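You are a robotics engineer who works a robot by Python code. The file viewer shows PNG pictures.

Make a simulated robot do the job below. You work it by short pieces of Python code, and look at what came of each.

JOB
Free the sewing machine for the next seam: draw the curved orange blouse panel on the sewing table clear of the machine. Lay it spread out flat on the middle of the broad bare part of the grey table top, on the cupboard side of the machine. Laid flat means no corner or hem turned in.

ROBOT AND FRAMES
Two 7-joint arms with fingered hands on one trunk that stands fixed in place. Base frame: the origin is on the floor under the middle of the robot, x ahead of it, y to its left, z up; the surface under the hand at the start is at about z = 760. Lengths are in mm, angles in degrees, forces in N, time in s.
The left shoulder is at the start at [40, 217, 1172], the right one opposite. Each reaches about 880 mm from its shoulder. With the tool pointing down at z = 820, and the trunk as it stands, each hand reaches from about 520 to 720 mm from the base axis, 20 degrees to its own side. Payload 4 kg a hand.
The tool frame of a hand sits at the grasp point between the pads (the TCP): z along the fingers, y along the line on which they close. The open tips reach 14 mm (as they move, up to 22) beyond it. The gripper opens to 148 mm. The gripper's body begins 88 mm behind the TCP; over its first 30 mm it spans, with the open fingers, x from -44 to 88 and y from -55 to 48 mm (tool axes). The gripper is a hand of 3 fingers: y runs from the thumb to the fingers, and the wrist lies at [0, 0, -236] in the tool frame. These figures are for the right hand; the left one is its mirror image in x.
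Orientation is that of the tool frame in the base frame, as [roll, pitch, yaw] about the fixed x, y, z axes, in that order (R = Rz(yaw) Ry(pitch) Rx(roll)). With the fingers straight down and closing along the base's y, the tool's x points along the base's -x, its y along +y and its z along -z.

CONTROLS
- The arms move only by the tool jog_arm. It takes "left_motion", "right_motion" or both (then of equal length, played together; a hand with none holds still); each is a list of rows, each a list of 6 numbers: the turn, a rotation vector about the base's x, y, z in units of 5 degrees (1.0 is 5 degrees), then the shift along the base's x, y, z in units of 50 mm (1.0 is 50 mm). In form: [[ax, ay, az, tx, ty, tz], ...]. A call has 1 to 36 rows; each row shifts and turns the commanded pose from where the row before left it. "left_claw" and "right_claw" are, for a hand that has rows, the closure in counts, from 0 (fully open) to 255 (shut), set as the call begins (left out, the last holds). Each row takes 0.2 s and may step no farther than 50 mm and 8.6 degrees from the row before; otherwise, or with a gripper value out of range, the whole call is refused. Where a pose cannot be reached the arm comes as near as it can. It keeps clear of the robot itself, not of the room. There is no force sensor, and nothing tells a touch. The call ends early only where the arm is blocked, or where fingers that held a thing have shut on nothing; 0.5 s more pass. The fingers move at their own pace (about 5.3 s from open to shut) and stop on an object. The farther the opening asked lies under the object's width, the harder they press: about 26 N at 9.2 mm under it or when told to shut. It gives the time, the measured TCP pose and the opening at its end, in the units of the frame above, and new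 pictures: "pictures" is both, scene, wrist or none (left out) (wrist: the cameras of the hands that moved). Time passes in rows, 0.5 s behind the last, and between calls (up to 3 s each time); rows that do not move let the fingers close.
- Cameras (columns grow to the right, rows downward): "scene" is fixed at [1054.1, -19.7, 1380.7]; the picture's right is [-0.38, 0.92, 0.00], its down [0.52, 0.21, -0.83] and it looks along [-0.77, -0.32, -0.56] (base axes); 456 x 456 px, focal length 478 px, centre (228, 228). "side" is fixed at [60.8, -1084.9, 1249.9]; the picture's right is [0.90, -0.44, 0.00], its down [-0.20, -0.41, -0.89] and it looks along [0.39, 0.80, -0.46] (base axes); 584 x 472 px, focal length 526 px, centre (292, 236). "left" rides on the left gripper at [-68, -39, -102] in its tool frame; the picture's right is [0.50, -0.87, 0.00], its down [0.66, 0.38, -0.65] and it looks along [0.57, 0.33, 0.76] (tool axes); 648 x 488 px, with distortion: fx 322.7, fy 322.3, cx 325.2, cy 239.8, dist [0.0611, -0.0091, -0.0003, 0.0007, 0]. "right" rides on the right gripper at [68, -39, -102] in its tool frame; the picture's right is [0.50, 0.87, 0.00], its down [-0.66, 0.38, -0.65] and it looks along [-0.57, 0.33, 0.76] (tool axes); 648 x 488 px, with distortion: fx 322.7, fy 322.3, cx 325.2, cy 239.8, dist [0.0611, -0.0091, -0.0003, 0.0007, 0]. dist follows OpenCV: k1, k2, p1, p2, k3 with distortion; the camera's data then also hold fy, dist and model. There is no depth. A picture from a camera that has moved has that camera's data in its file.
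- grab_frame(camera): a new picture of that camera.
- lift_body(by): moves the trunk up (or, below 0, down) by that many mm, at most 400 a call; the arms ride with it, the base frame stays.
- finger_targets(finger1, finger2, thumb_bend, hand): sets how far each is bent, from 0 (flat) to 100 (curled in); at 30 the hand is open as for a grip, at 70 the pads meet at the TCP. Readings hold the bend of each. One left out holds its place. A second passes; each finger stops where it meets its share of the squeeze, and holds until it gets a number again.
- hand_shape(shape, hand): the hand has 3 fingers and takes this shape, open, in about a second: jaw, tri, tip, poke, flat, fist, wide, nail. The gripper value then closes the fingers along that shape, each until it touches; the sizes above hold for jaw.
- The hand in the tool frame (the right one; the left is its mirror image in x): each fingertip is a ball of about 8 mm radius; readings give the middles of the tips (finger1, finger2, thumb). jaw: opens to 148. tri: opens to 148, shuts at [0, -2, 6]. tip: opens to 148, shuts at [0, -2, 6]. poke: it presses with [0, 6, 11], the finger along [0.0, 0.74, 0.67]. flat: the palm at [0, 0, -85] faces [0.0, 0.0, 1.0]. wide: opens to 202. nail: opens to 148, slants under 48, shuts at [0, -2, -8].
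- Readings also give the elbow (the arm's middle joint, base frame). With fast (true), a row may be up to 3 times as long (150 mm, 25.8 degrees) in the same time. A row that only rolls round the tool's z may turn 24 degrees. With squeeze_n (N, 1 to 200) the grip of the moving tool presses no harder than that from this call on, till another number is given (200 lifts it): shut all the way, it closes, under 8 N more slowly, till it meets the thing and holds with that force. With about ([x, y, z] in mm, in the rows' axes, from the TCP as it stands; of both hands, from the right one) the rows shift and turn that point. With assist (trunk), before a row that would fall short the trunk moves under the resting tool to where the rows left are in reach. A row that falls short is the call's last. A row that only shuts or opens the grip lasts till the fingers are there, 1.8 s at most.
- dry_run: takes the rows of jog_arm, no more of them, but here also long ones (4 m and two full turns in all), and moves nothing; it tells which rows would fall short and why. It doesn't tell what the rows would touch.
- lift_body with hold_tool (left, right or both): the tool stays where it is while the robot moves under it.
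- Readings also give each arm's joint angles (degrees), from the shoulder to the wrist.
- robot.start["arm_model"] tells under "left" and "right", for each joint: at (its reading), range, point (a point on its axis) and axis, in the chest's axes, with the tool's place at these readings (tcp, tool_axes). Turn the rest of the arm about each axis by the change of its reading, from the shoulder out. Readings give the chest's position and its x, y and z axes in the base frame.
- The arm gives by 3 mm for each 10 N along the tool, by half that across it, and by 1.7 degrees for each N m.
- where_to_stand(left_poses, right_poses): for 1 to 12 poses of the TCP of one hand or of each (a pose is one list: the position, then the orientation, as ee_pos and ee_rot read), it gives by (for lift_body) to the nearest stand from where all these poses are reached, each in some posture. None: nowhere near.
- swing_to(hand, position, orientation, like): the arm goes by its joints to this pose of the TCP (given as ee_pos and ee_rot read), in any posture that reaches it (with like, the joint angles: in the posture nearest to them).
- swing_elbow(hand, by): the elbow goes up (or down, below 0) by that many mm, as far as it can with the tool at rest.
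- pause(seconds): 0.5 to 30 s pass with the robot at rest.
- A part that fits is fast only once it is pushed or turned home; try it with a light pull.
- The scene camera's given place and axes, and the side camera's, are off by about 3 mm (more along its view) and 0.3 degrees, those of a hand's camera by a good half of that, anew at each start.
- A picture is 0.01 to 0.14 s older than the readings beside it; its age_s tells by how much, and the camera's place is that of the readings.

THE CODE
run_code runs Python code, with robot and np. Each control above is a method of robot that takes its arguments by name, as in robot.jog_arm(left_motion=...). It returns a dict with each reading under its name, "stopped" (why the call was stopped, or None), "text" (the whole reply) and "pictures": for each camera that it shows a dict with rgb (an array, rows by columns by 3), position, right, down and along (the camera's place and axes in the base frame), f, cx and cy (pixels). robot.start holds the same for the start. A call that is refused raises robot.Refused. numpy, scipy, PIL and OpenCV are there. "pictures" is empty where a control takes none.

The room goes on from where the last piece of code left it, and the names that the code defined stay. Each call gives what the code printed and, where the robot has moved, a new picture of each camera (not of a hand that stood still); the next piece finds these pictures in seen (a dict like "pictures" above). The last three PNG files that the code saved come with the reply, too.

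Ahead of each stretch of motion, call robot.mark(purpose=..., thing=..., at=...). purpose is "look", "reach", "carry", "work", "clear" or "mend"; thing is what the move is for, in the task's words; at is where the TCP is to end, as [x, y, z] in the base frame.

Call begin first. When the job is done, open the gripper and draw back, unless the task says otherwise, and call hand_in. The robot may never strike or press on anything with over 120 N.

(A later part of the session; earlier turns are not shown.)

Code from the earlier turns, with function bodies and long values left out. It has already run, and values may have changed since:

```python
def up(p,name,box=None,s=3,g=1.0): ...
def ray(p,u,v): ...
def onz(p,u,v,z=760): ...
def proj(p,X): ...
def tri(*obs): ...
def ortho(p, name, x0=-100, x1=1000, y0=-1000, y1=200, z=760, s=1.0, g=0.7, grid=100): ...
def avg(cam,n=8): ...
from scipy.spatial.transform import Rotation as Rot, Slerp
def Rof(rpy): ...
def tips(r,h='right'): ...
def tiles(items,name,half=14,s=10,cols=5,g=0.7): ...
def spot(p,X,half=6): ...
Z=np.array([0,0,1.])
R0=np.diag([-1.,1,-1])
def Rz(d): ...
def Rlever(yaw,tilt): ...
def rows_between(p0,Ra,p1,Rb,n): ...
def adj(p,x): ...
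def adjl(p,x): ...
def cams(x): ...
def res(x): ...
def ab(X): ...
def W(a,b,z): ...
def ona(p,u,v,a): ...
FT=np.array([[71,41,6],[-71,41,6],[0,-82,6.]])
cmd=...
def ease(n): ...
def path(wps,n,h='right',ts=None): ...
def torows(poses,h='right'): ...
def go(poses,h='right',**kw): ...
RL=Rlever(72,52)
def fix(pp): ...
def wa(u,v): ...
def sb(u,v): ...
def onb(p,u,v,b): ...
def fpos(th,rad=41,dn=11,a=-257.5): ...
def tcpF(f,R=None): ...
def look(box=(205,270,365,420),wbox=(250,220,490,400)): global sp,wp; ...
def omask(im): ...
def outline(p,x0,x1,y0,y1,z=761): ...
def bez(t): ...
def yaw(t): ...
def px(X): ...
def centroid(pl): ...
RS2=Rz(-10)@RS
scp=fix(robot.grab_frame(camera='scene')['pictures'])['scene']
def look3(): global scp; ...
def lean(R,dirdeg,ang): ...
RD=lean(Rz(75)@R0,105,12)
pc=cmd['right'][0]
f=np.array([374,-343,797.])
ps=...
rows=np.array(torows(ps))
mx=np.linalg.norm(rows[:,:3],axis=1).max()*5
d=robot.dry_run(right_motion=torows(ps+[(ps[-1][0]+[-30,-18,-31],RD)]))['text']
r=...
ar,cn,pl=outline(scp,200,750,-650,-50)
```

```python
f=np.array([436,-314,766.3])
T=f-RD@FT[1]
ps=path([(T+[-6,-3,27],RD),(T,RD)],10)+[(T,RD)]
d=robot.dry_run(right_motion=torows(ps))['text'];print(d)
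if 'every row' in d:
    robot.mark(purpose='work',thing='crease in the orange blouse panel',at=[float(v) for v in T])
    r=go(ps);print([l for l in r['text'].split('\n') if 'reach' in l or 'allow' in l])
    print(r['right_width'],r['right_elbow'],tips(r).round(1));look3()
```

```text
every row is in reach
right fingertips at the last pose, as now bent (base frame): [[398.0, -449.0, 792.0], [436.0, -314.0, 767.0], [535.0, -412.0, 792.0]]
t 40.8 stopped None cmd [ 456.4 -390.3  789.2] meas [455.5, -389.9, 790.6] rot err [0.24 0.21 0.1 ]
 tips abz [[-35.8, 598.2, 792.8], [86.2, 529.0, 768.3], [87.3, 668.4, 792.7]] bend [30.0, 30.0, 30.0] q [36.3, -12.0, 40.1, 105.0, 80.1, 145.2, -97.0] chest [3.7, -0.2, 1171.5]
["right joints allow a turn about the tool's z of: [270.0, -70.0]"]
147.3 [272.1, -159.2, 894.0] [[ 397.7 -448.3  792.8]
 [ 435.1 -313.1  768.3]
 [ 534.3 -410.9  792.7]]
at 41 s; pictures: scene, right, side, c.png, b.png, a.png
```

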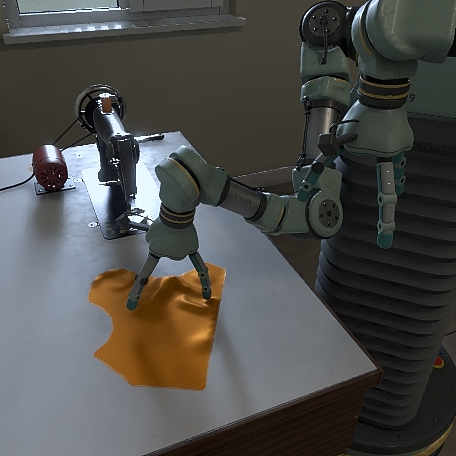

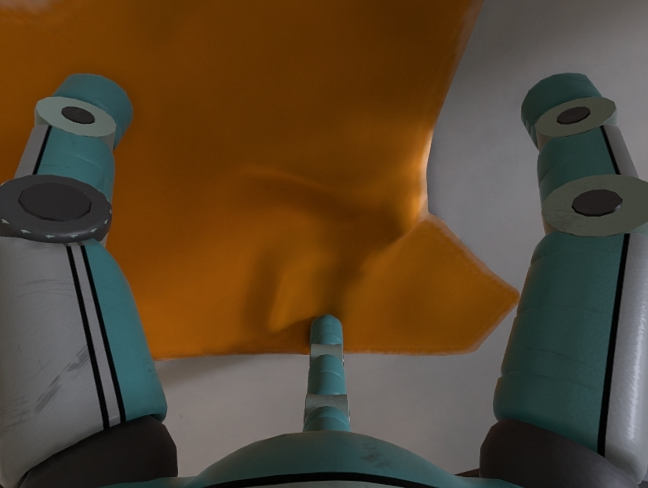

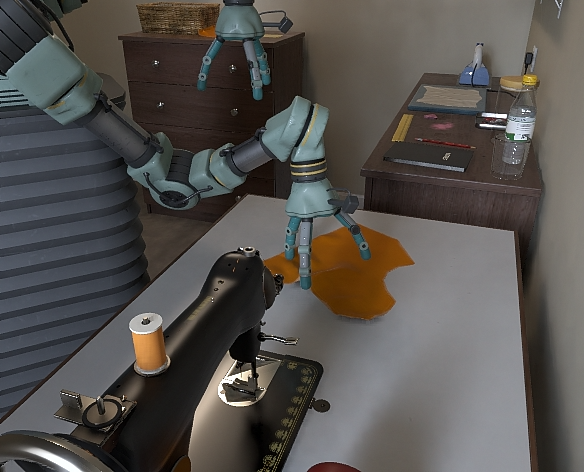

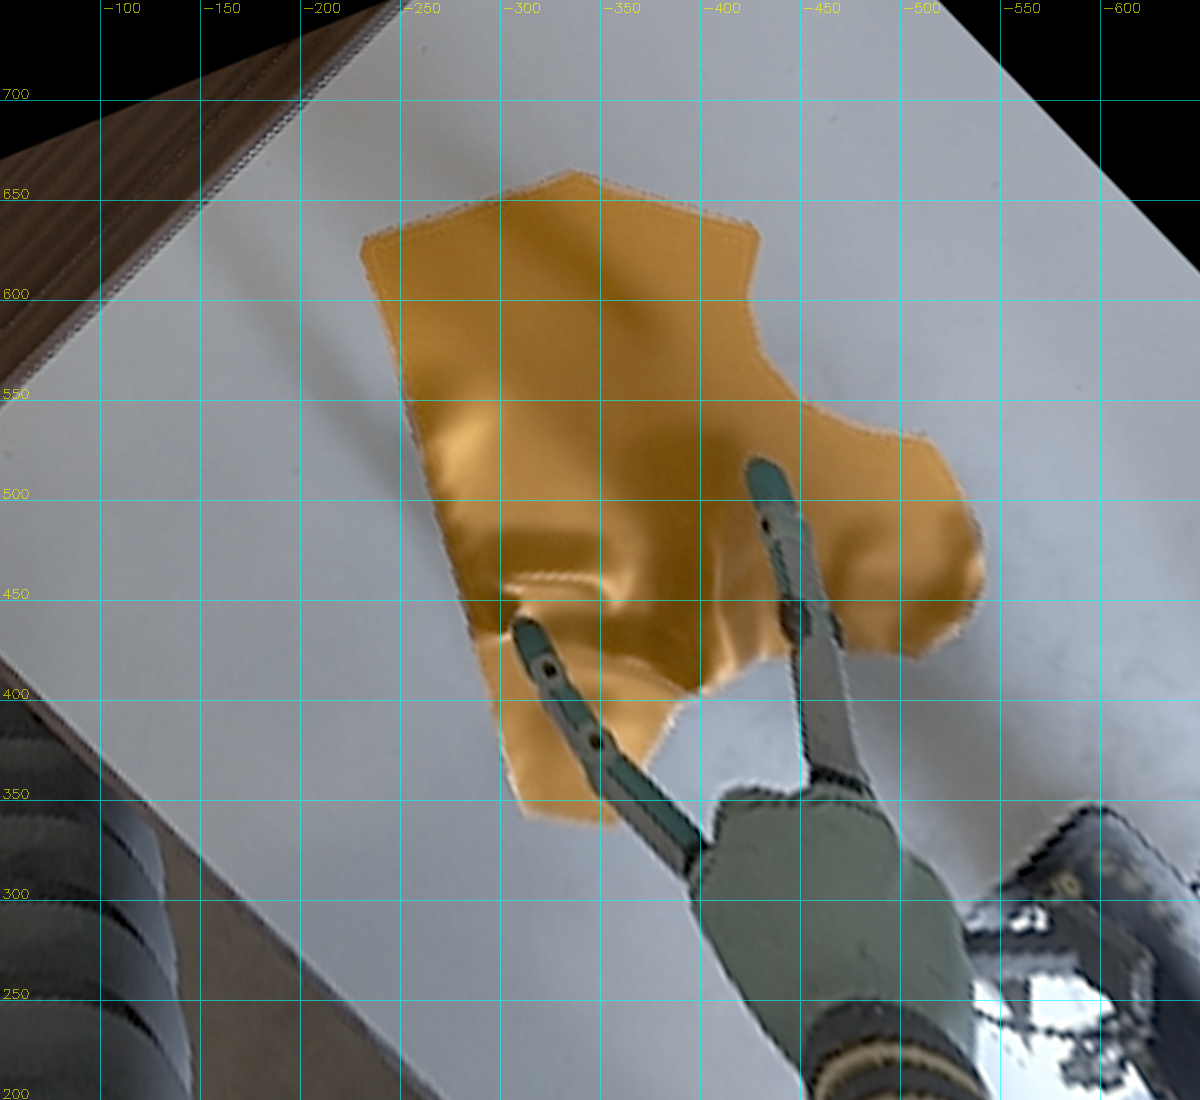

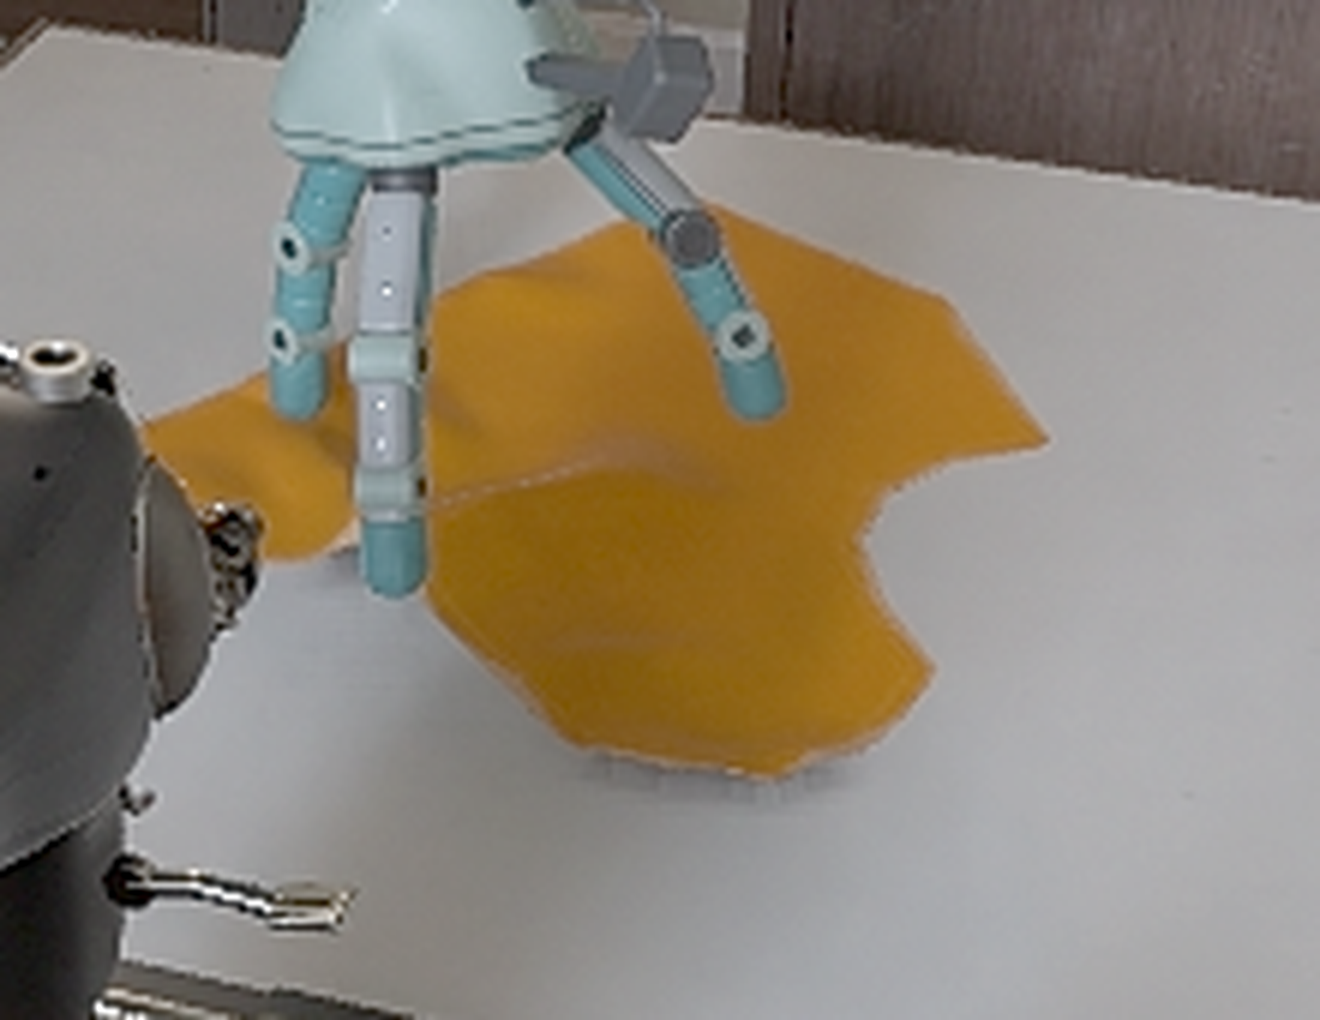

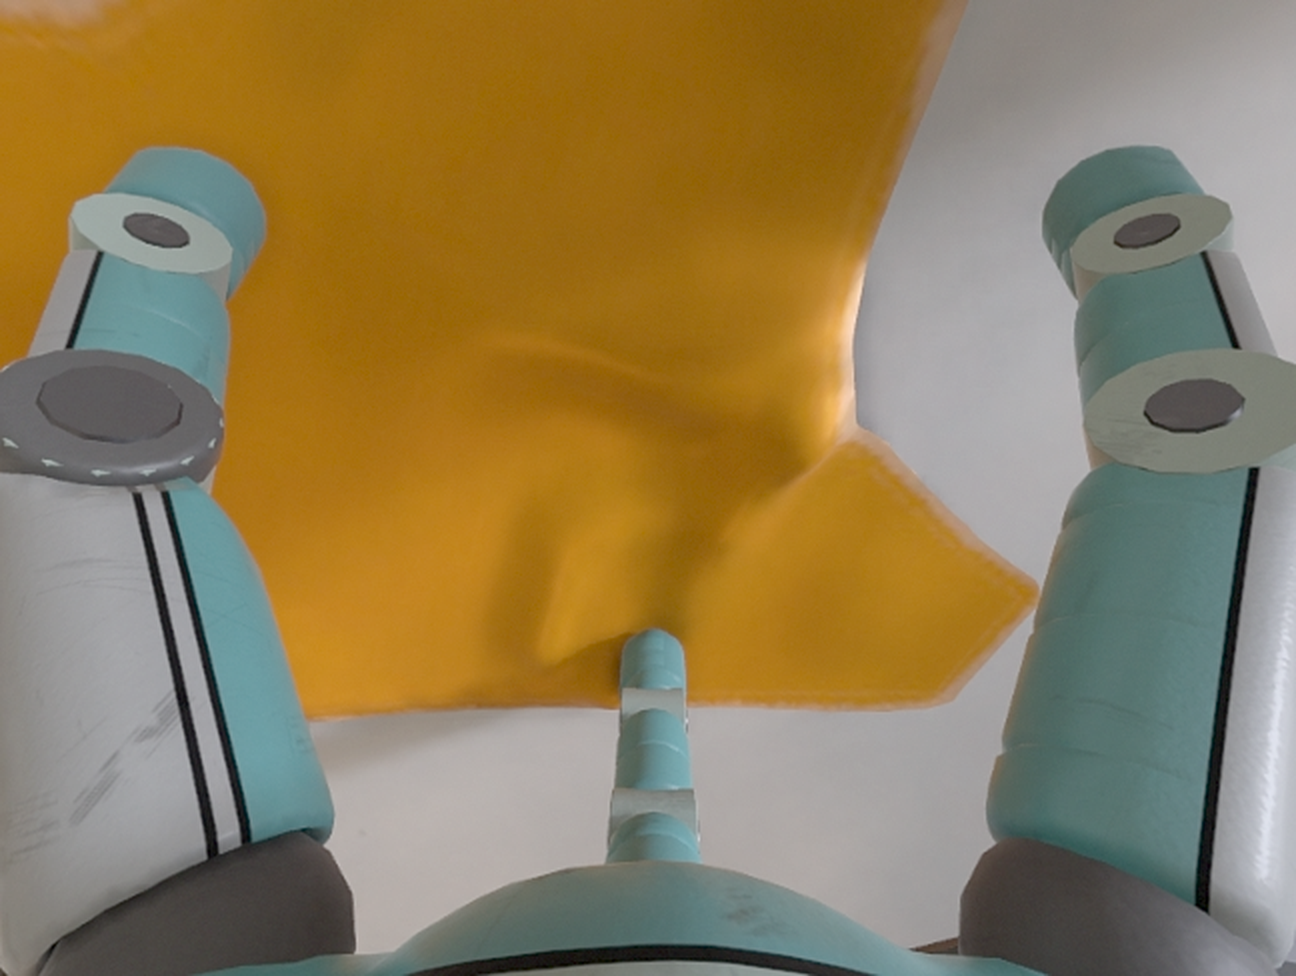

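```python
pc=cmd['right'][0]
off=np.array([0,2.,1.])
sl=Slerp([0,1],Rot.from_matrix([RD,RL]))
m1=np.array([440,-490,885.])
ps=path([(pc+[0,-3,30],RD),(m1,sl(0.4).as_matrix())],9)
d=robot.dry_run(right_motion=torows(ps+[(tcpF(W(-225,653,888)),RL)]))['text'];print(d)
if 'every row' in d:
    robot.mark(purpose='clear',thing='orange blouse panel',at=[float(v) for v in m1])
    r=go(ps);print([l for l in r['text'].split('\n') if 'reach' in l or 'allow' in l])
    print(r['right_width'],r['right_elbow'],tips(r).round(1));look3()
```

```text
every row is in reach
right fingertips at the last pose, as now bent (base frame): [[293.0, -724.0, 987.0], [302.0, -623.0, 888.0], [399.0, -727.0, 893.0]]
t 43.1 stopped None cmd [ 440. -490.  885.] meas [438.1, -490.0, 886.1] rot err [0.08 0.2  0.14]
 tips abz [[-113.9, 653.5, 914.1], [-2.0, 587.9, 855.5], [-1.3, 728.5, 872.0]] bend [30.0, 30.0, 30.0] q [52.0, -5.4, 45.3, 94.4, 56.0, 140.5, -108.2] chest [5.6, -1.3, 1170.0]
["right joints allow a turn about the tool's z of: [290.0, -70.0]"]
147.9 [340.5, -203.0, 962.1] [[ 381.5 -542.7  914.1]
 [ 414.3 -417.1  855.5]
 [ 514.2 -516.   872. ]]
at 43 s; pictures: scene, right, side, c.png, b.png, a.png
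```

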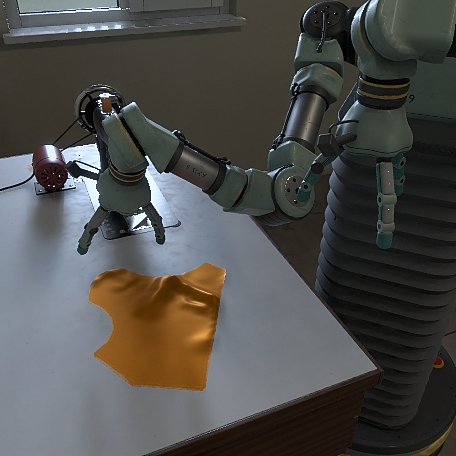

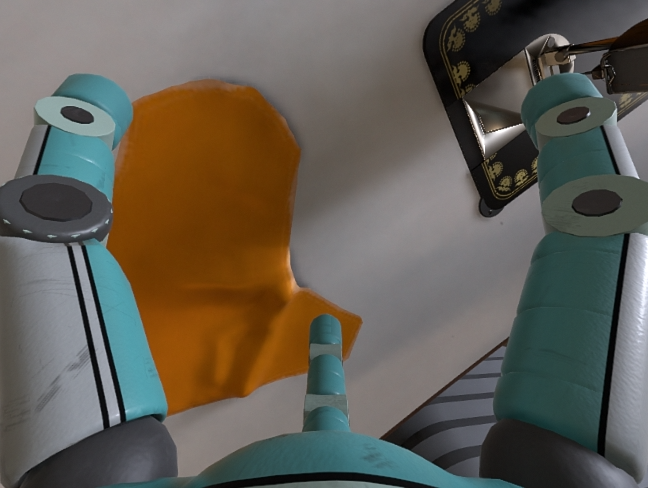

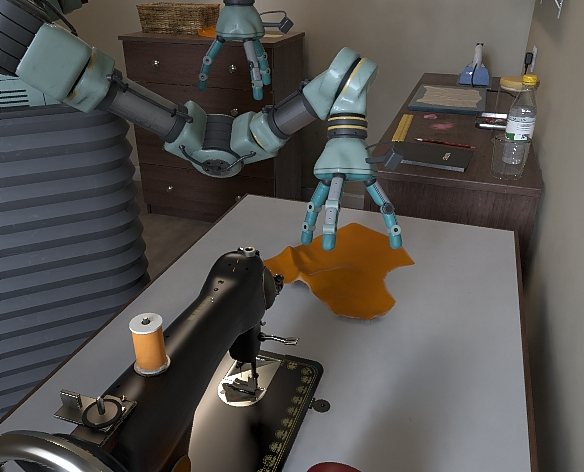

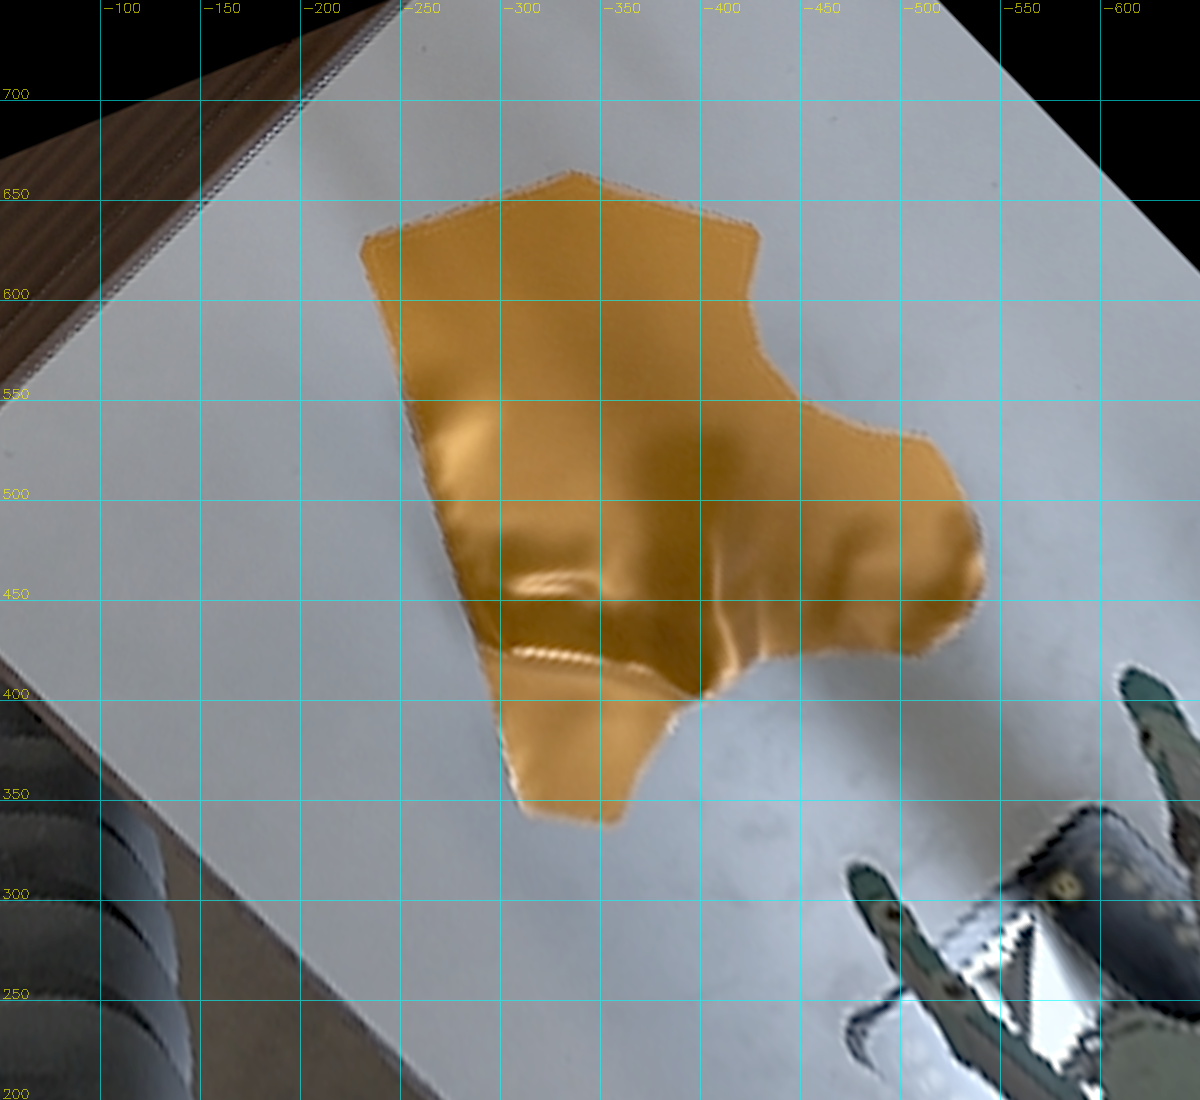

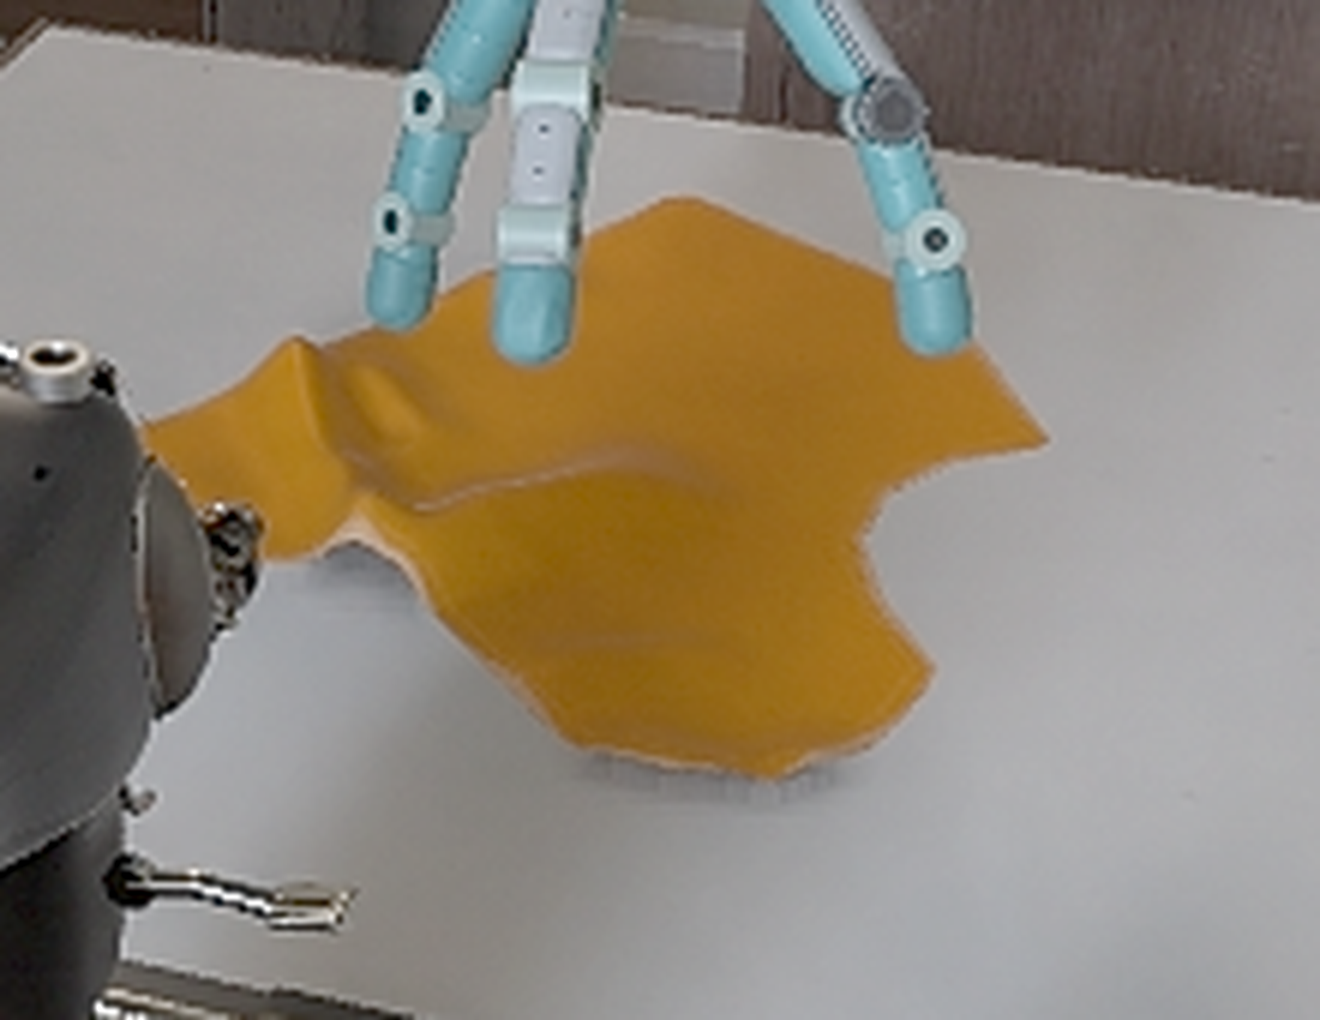

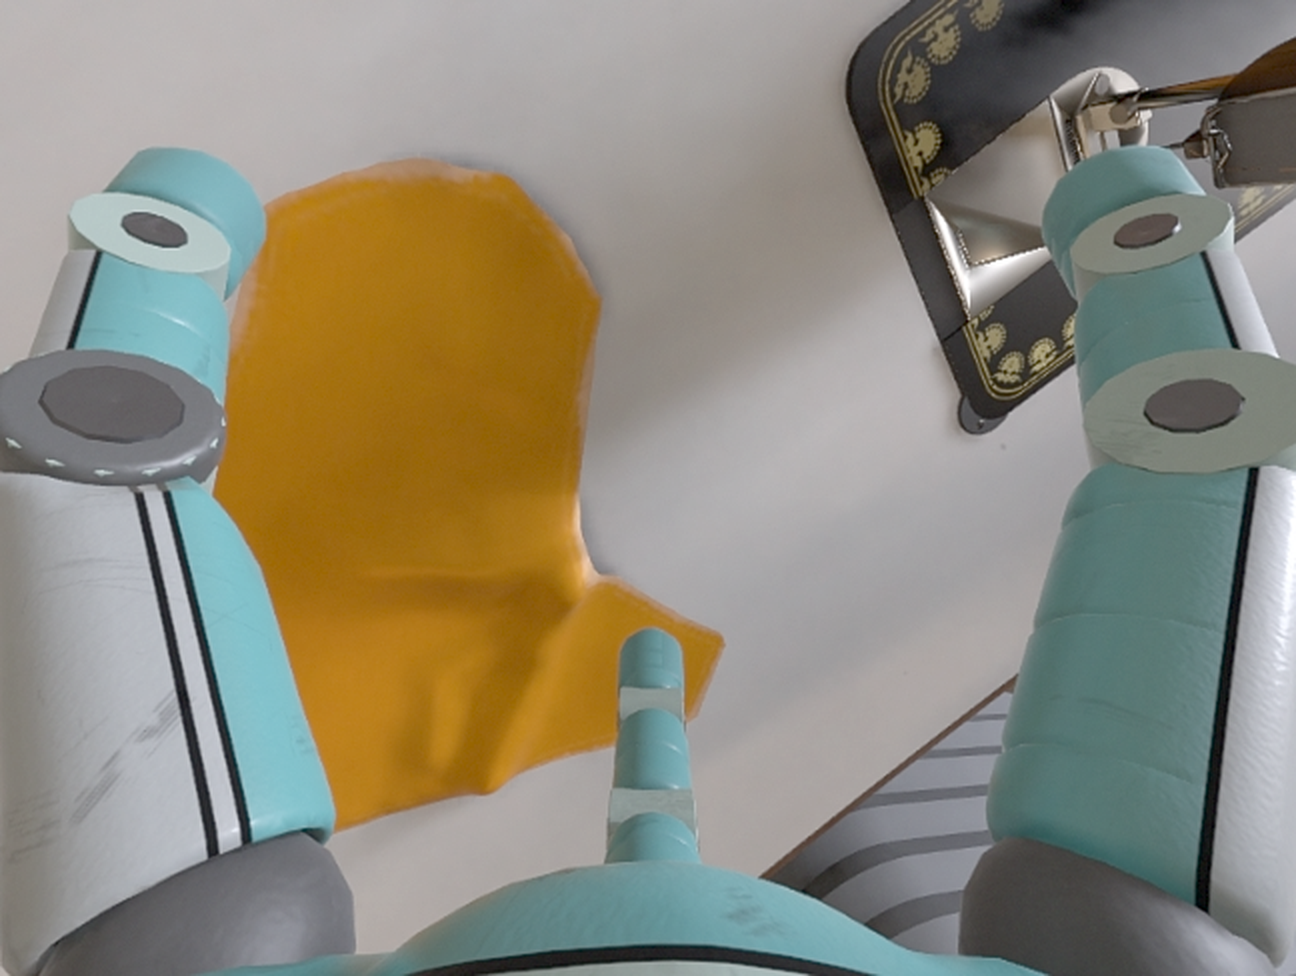

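```python
Rm=sl(0.88).as_matrix()
T=tcpF(fpos(3,40,-21,-257))
ps=path([(tcpF(W(-175,653,886),Rm),Rm),(T,RL)],14)
for q,Q in ps[4:]: print(ab(q+FT@Q.T).round().tolist())
d=robot.dry_run(right_motion=torows(ps))['text'];print(d)
if 'every row' in d:
    robot.mark(purpose='reach',thing='presser foot lever of the sewing machine',at=[float(v) for v in T])
    r=go(ps);print([l for l in r['text'].split('\n') if 'reach' in l or 'allow' in l]);look()
```

```text
[[-176.0, 693.0, 952.0], [-74.0, 629.0, 877.0], [-75.0, 770.0, 890.0]]
[[-196.0, 700.0, 960.0], [-97.0, 636.0, 881.0], [-98.0, 778.0, 892.0]]
[[-216.0, 707.0, 967.0], [-121.0, 643.0, 883.0], [-122.0, 784.0, 894.0]]
[[-236.0, 712.0, 973.0], [-145.0, 648.0, 885.0], [-147.0, 790.0, 894.0]]
[[-256.0, 717.0, 977.0], [-168.0, 653.0, 885.0], [-171.0, 795.0, 893.0]]
[[-275.0, 720.0, 979.0], [-190.0, 656.0, 884.0], [-194.0, 798.0, 892.0]]
[[-294.0, 721.0, 979.0], [-212.0, 657.0, 883.0], [-216.0, 798.0, 890.0]]
[[-312.0, 720.0, 978.0], [-231.0, 656.0, 881.0], [-235.0, 797.0, 887.0]]
[[-326.0, 718.0, 977.0], [-247.0, 654.0, 878.0], [-252.0, 796.0, 884.0]]
[[-336.0, 717.0, 976.0], [-258.0, 653.0, 877.0], [-263.0, 795.0, 882.0]]
every row is in reach
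right fingertips at the last pose, as now bent (base frame): [[269.0, -745.0, 977.0], [278.0, -645.0, 877.0], [375.0, -748.0, 883.0]]
t 46.3 stopped None cmd [ 311.4 -709.   915.4] meas [311.9, -708.8, 914.3] rot err [ 0.11  0.16 -0.18]
 tips abz [[-336.0, 717.3, 974.9], [-257.2, 652.8, 875.4], [-262.8, 794.1, 881.0]] bend [30.0, 30.0, 30.0] q [42.9, 23.0, 41.7, 75.8, 64.8, 128.6, -102.4] chest [6.2, -2.7, 1170.6]
["right joints allow a turn about the tool's z of: [290.0, -160.0]"]
at 46 s; pictures: scene, right, side, a.png, b.png
```

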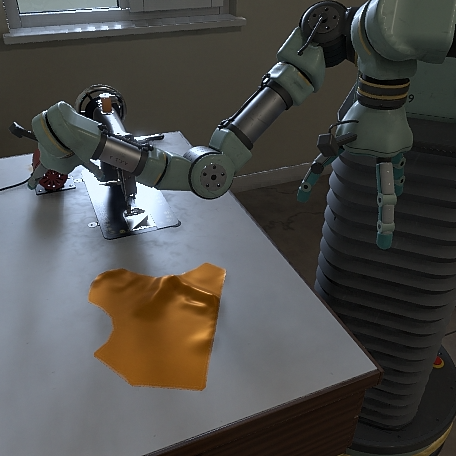

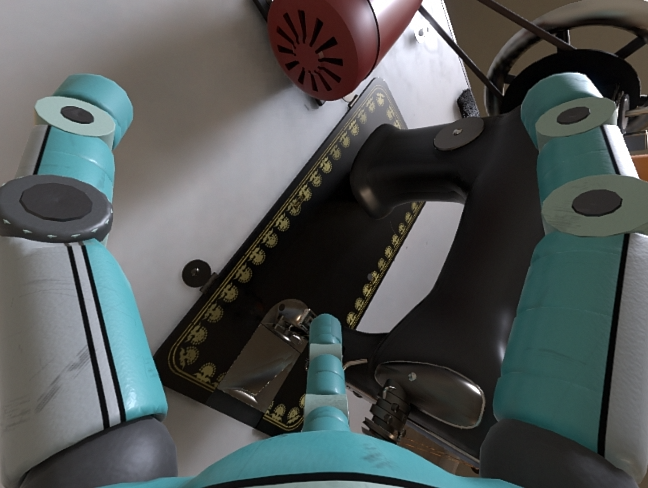

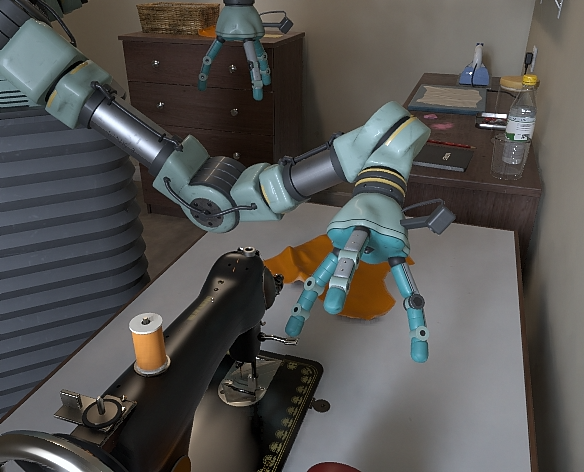

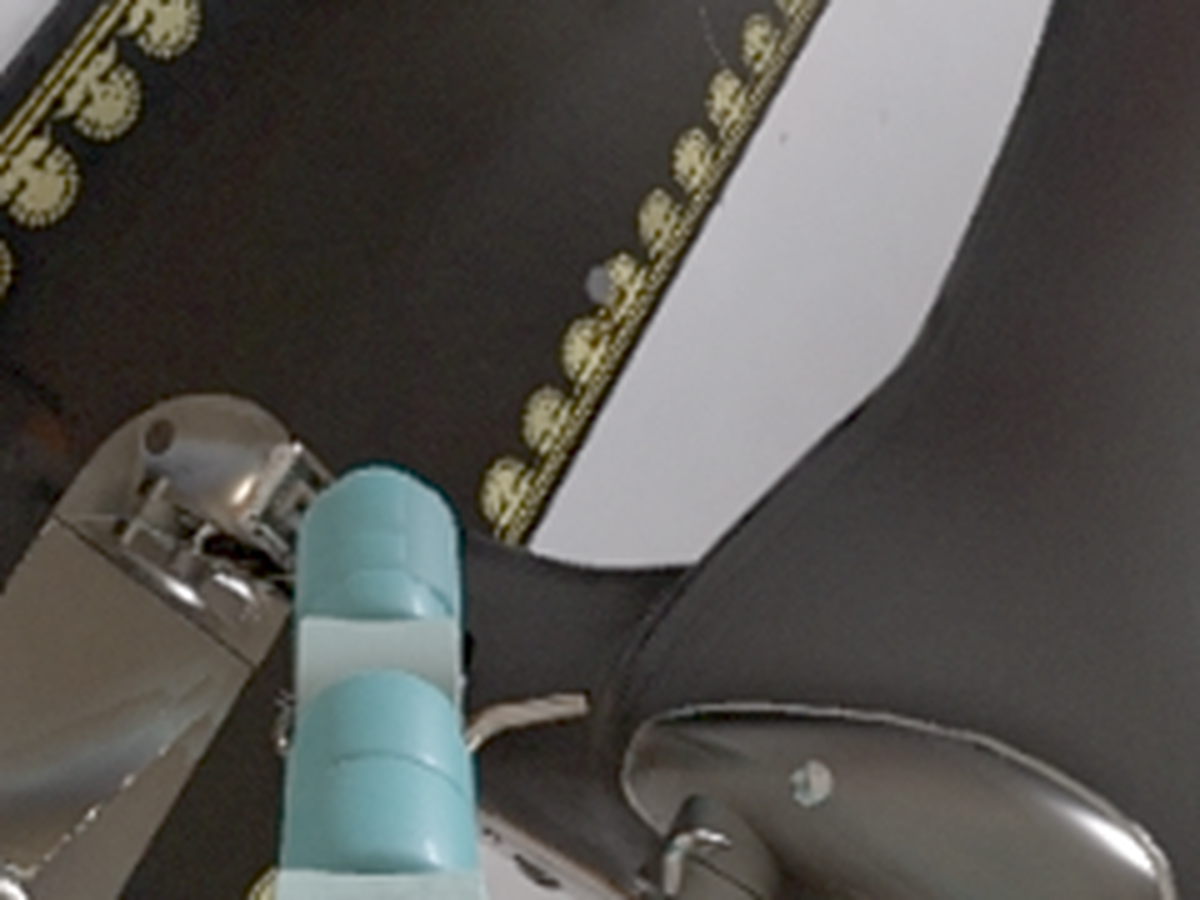

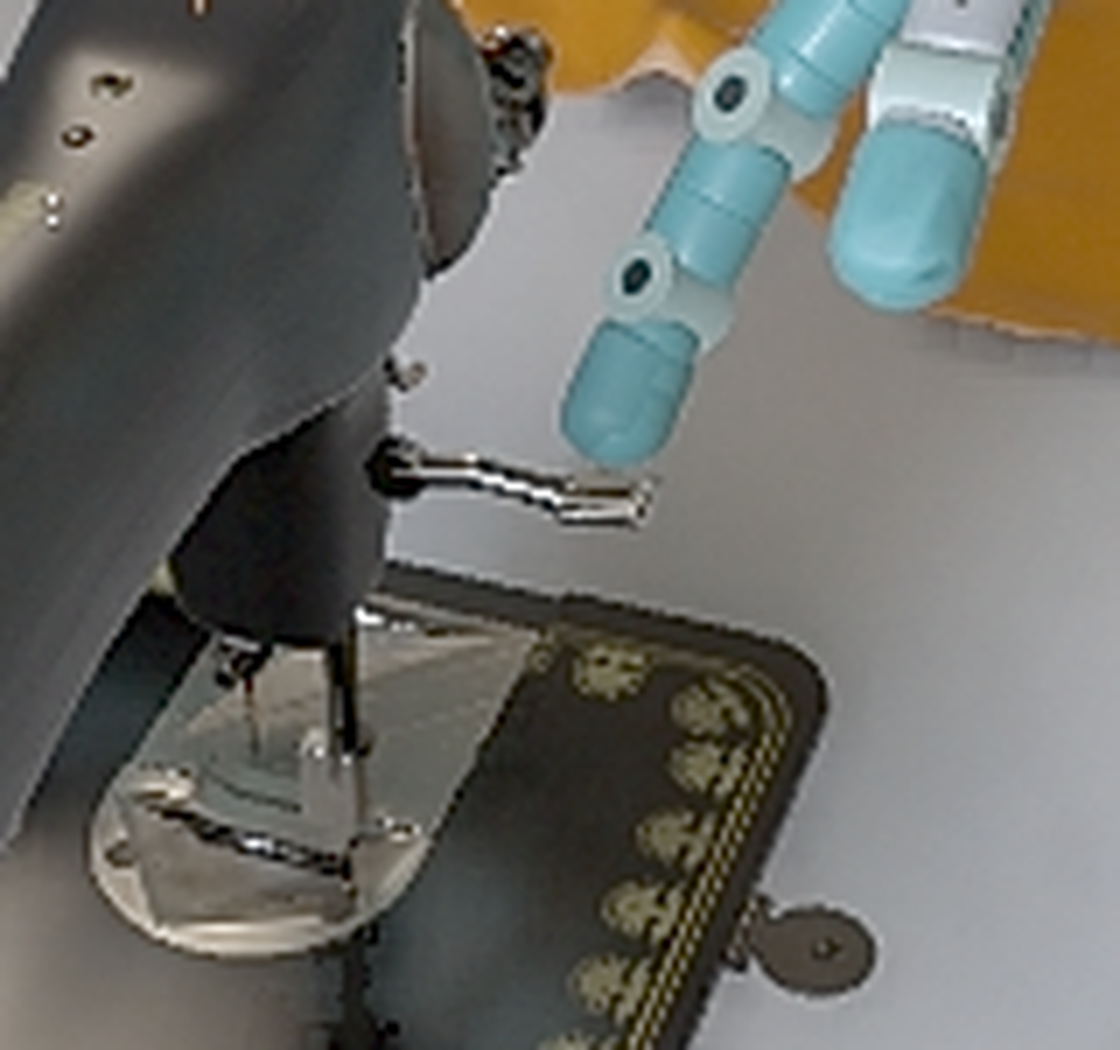

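```python
print(r['right_elbow'])
off=np.array([0.3,1.,0.])
ps=[(tcpF(fpos(3-51*x,39,-21+10*min(1,3*x),-257)),RL) for x in ease(11)]
robot.mark(purpose='work',thing='presser foot lever of the sewing machine',at=[float(v) for v in ps[-1][0]+off])
r=go(ps);print([l for l in r['text'].split('\n') if 'reach' in l or 'allow' in l],r['right_elbow']);look()
```

```text
[278.9, -376.4, 944.8]
t 49.0 stopped None cmd [ 307.8 -704.8  871.8] meas [308.5, -704.0, 872.0] rot err [ 0.2   0.01 -0.04]
 tips abz [[-335.2, 711.6, 932.4], [-256.2, 647.0, 833.2], [-261.5, 788.3, 838.8]] bend [30.0, 30.0, 30.0] q [38.1, 22.3, 41.3, 74.2, 69.8, 127.4, -96.1] chest [6.2, -2.5, 1170.7]
["right joints allow a turn about the tool's z of: [280.0, -170.0]"] [261.3, -375.0, 926.8]
at 49 s; pictures: scene, right, side, a.png, b.png
```

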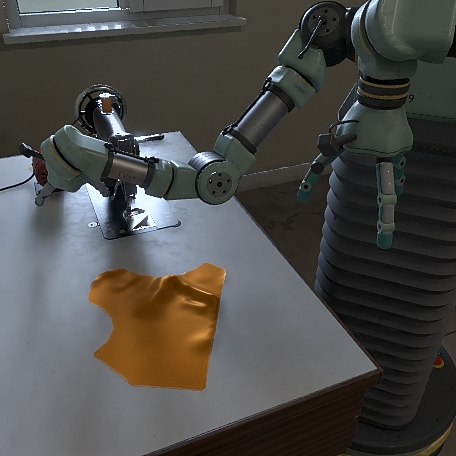

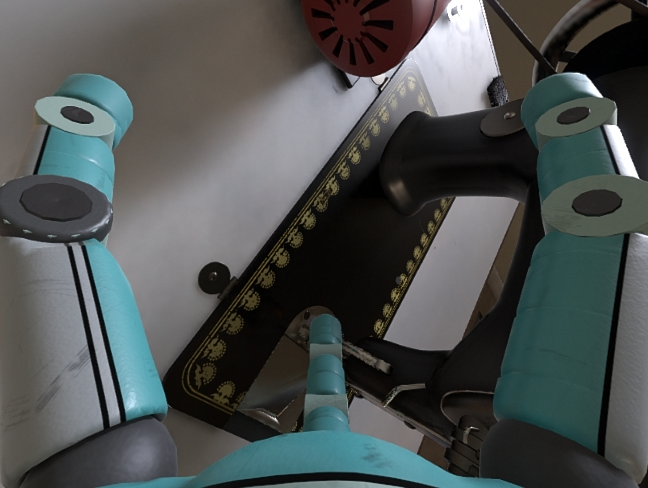

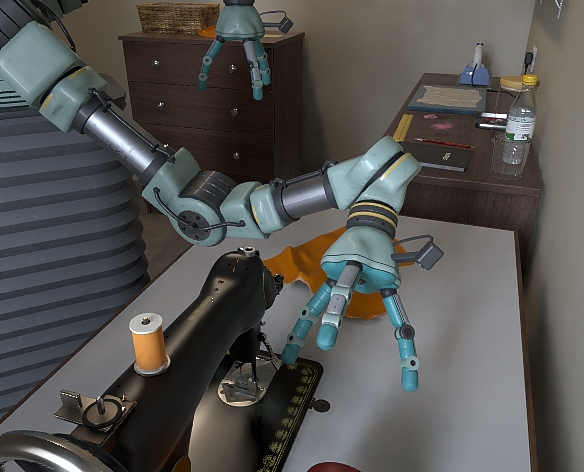

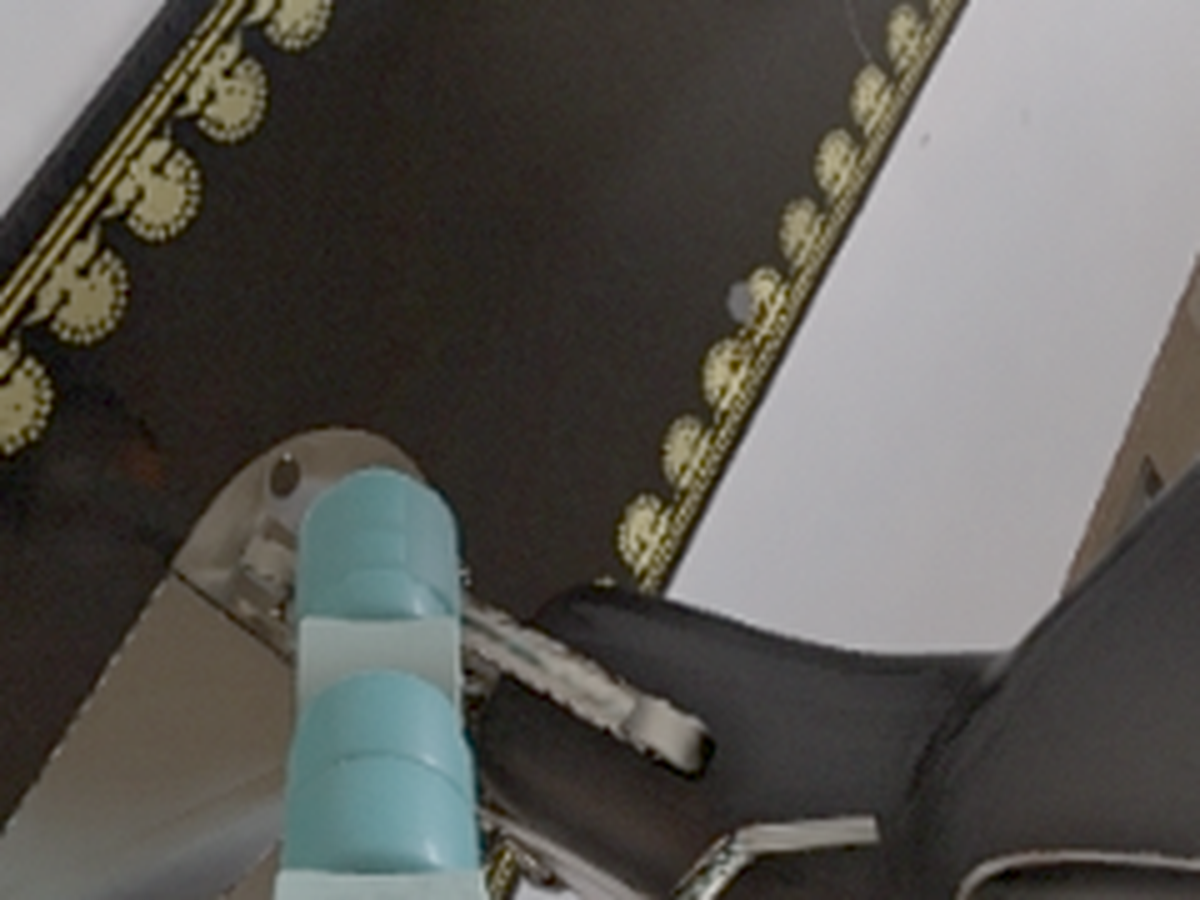

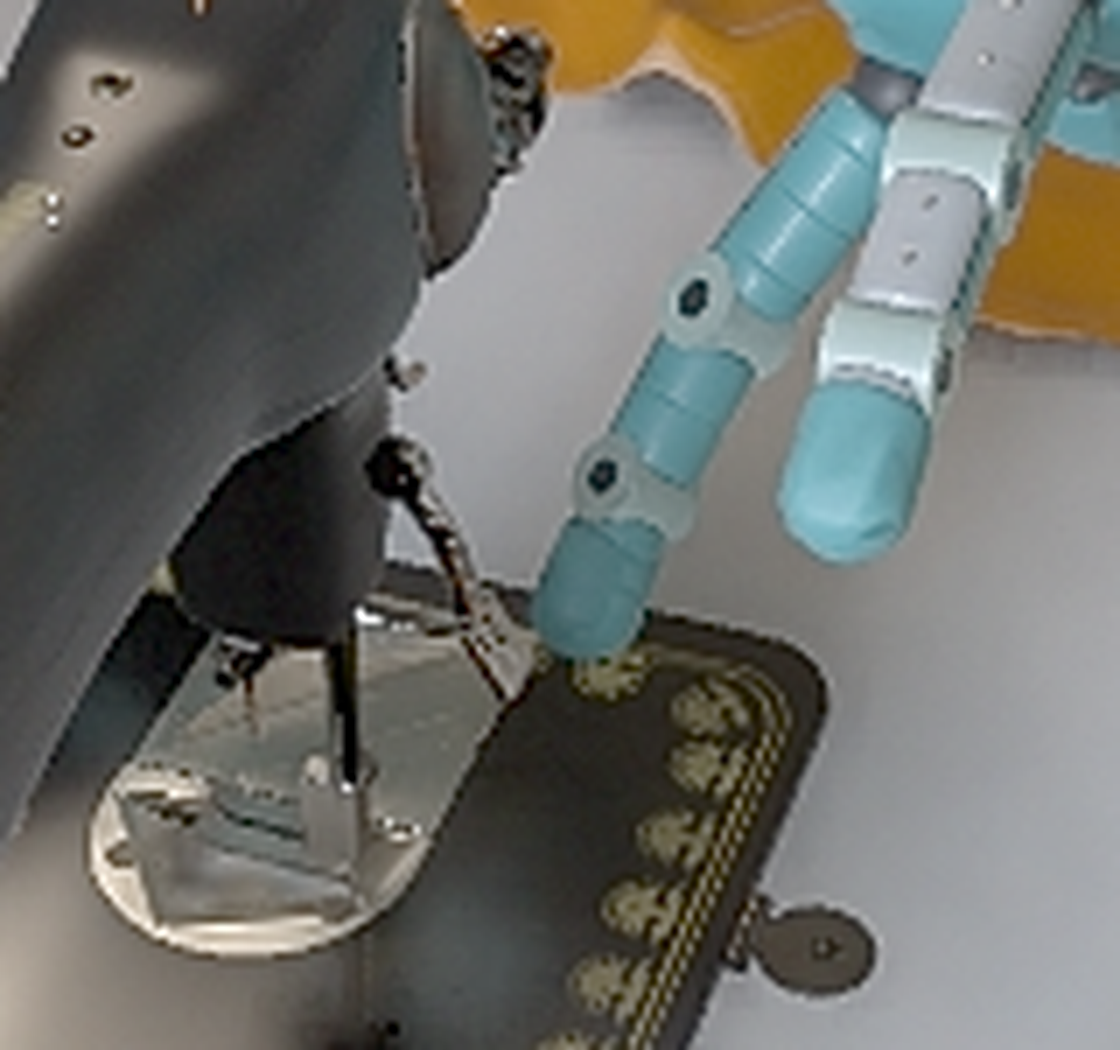

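```python
pc=cmd['right'][0]
E=pc+W(135,10,110);RE=Rlever(72,25)
ps=path([(pc+W(50,14,36),Rlever(72,47)),(E,RE)],10)
for q,Q in ps: print(ab(q+FT@Q.T).round().tolist())
d=robot.dry_run(right_motion=torows(ps))['text'];print(d)
if 'every row' in d:
    robot.mark(purpose='clear',thing='sewing machine',at=[float(v) for v in E])
    r=go(ps);look3()
    ortho(scp,'c.png');up(sp,'b.png',(180,200,540,440),3.6,0.6)
    ar,cn,pl=outline(scp,200,750,-650,-50);q=ab(np.c_[pl,np.zeros(len(pl))])
    print(ar,cn,ab(cn),q.min(0),q.max(0))
```

```text
[[-327.0, 715.0, 938.0], [-248.0, 651.0, 840.0], [-252.0, 792.0, 846.0]]
[[-315.0, 720.0, 947.0], [-233.0, 655.0, 850.0], [-238.0, 797.0, 856.0]]
[[-300.0, 724.0, 957.0], [-215.0, 660.0, 863.0], [-220.0, 801.0, 868.0]]
[[-285.0, 727.0, 968.0], [-196.0, 662.0, 878.0], [-202.0, 804.0, 883.0]]
[[-272.0, 728.0, 977.0], [-176.0, 664.0, 894.0], [-182.0, 806.0, 899.0]]
[[-258.0, 729.0, 986.0], [-157.0, 664.0, 910.0], [-163.0, 806.0, 915.0]]
[[-246.0, 728.0, 995.0], [-140.0, 664.0, 926.0], [-146.0, 805.0, 930.0]]
[[-235.0, 726.0, 1002.0], [-125.0, 662.0, 939.0], [-132.0, 804.0, 943.0]]
[[-227.0, 724.0, 1007.0], [-114.0, 659.0, 950.0], [-121.0, 801.0, 954.0]]
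[[-222.0, 722.0, 1011.0], [-108.0, 657.0, 957.0], [-114.0, 799.0, 961.0]]
every row is in reach
right fingertips at the last pose, as now bent (base frame): [[353.0, -668.0, 1011.0], [388.0, -541.0, 958.0], [484.0, -646.0, 961.0]]
t 51.4 stopped None cmd [ 410.4 -616.4  981.8] meas [411.2, -615.7, 982.0] rot err [-0.09 -0.03  0.28]
 tips abz [[-221.5, 722.0, 1010.8], [-106.5, 657.1, 957.6], [-113.1, 798.4, 960.8]] bend [30.0, 30.0, 30.0] q [69.8, 12.5, 52.7, 76.3, 47.9, 139.0, -117.2] chest [6.7, -1.0, 1170.8]
58509.5 [ 511.47002054 -371.36228305  761.        ] [ 99.1 624.3 761. ] [-65.1 465.3   0. ] [281.4 752.4   0. ]
at 51 s; pictures: scene, right, side, a.png, c.png, b.png
```

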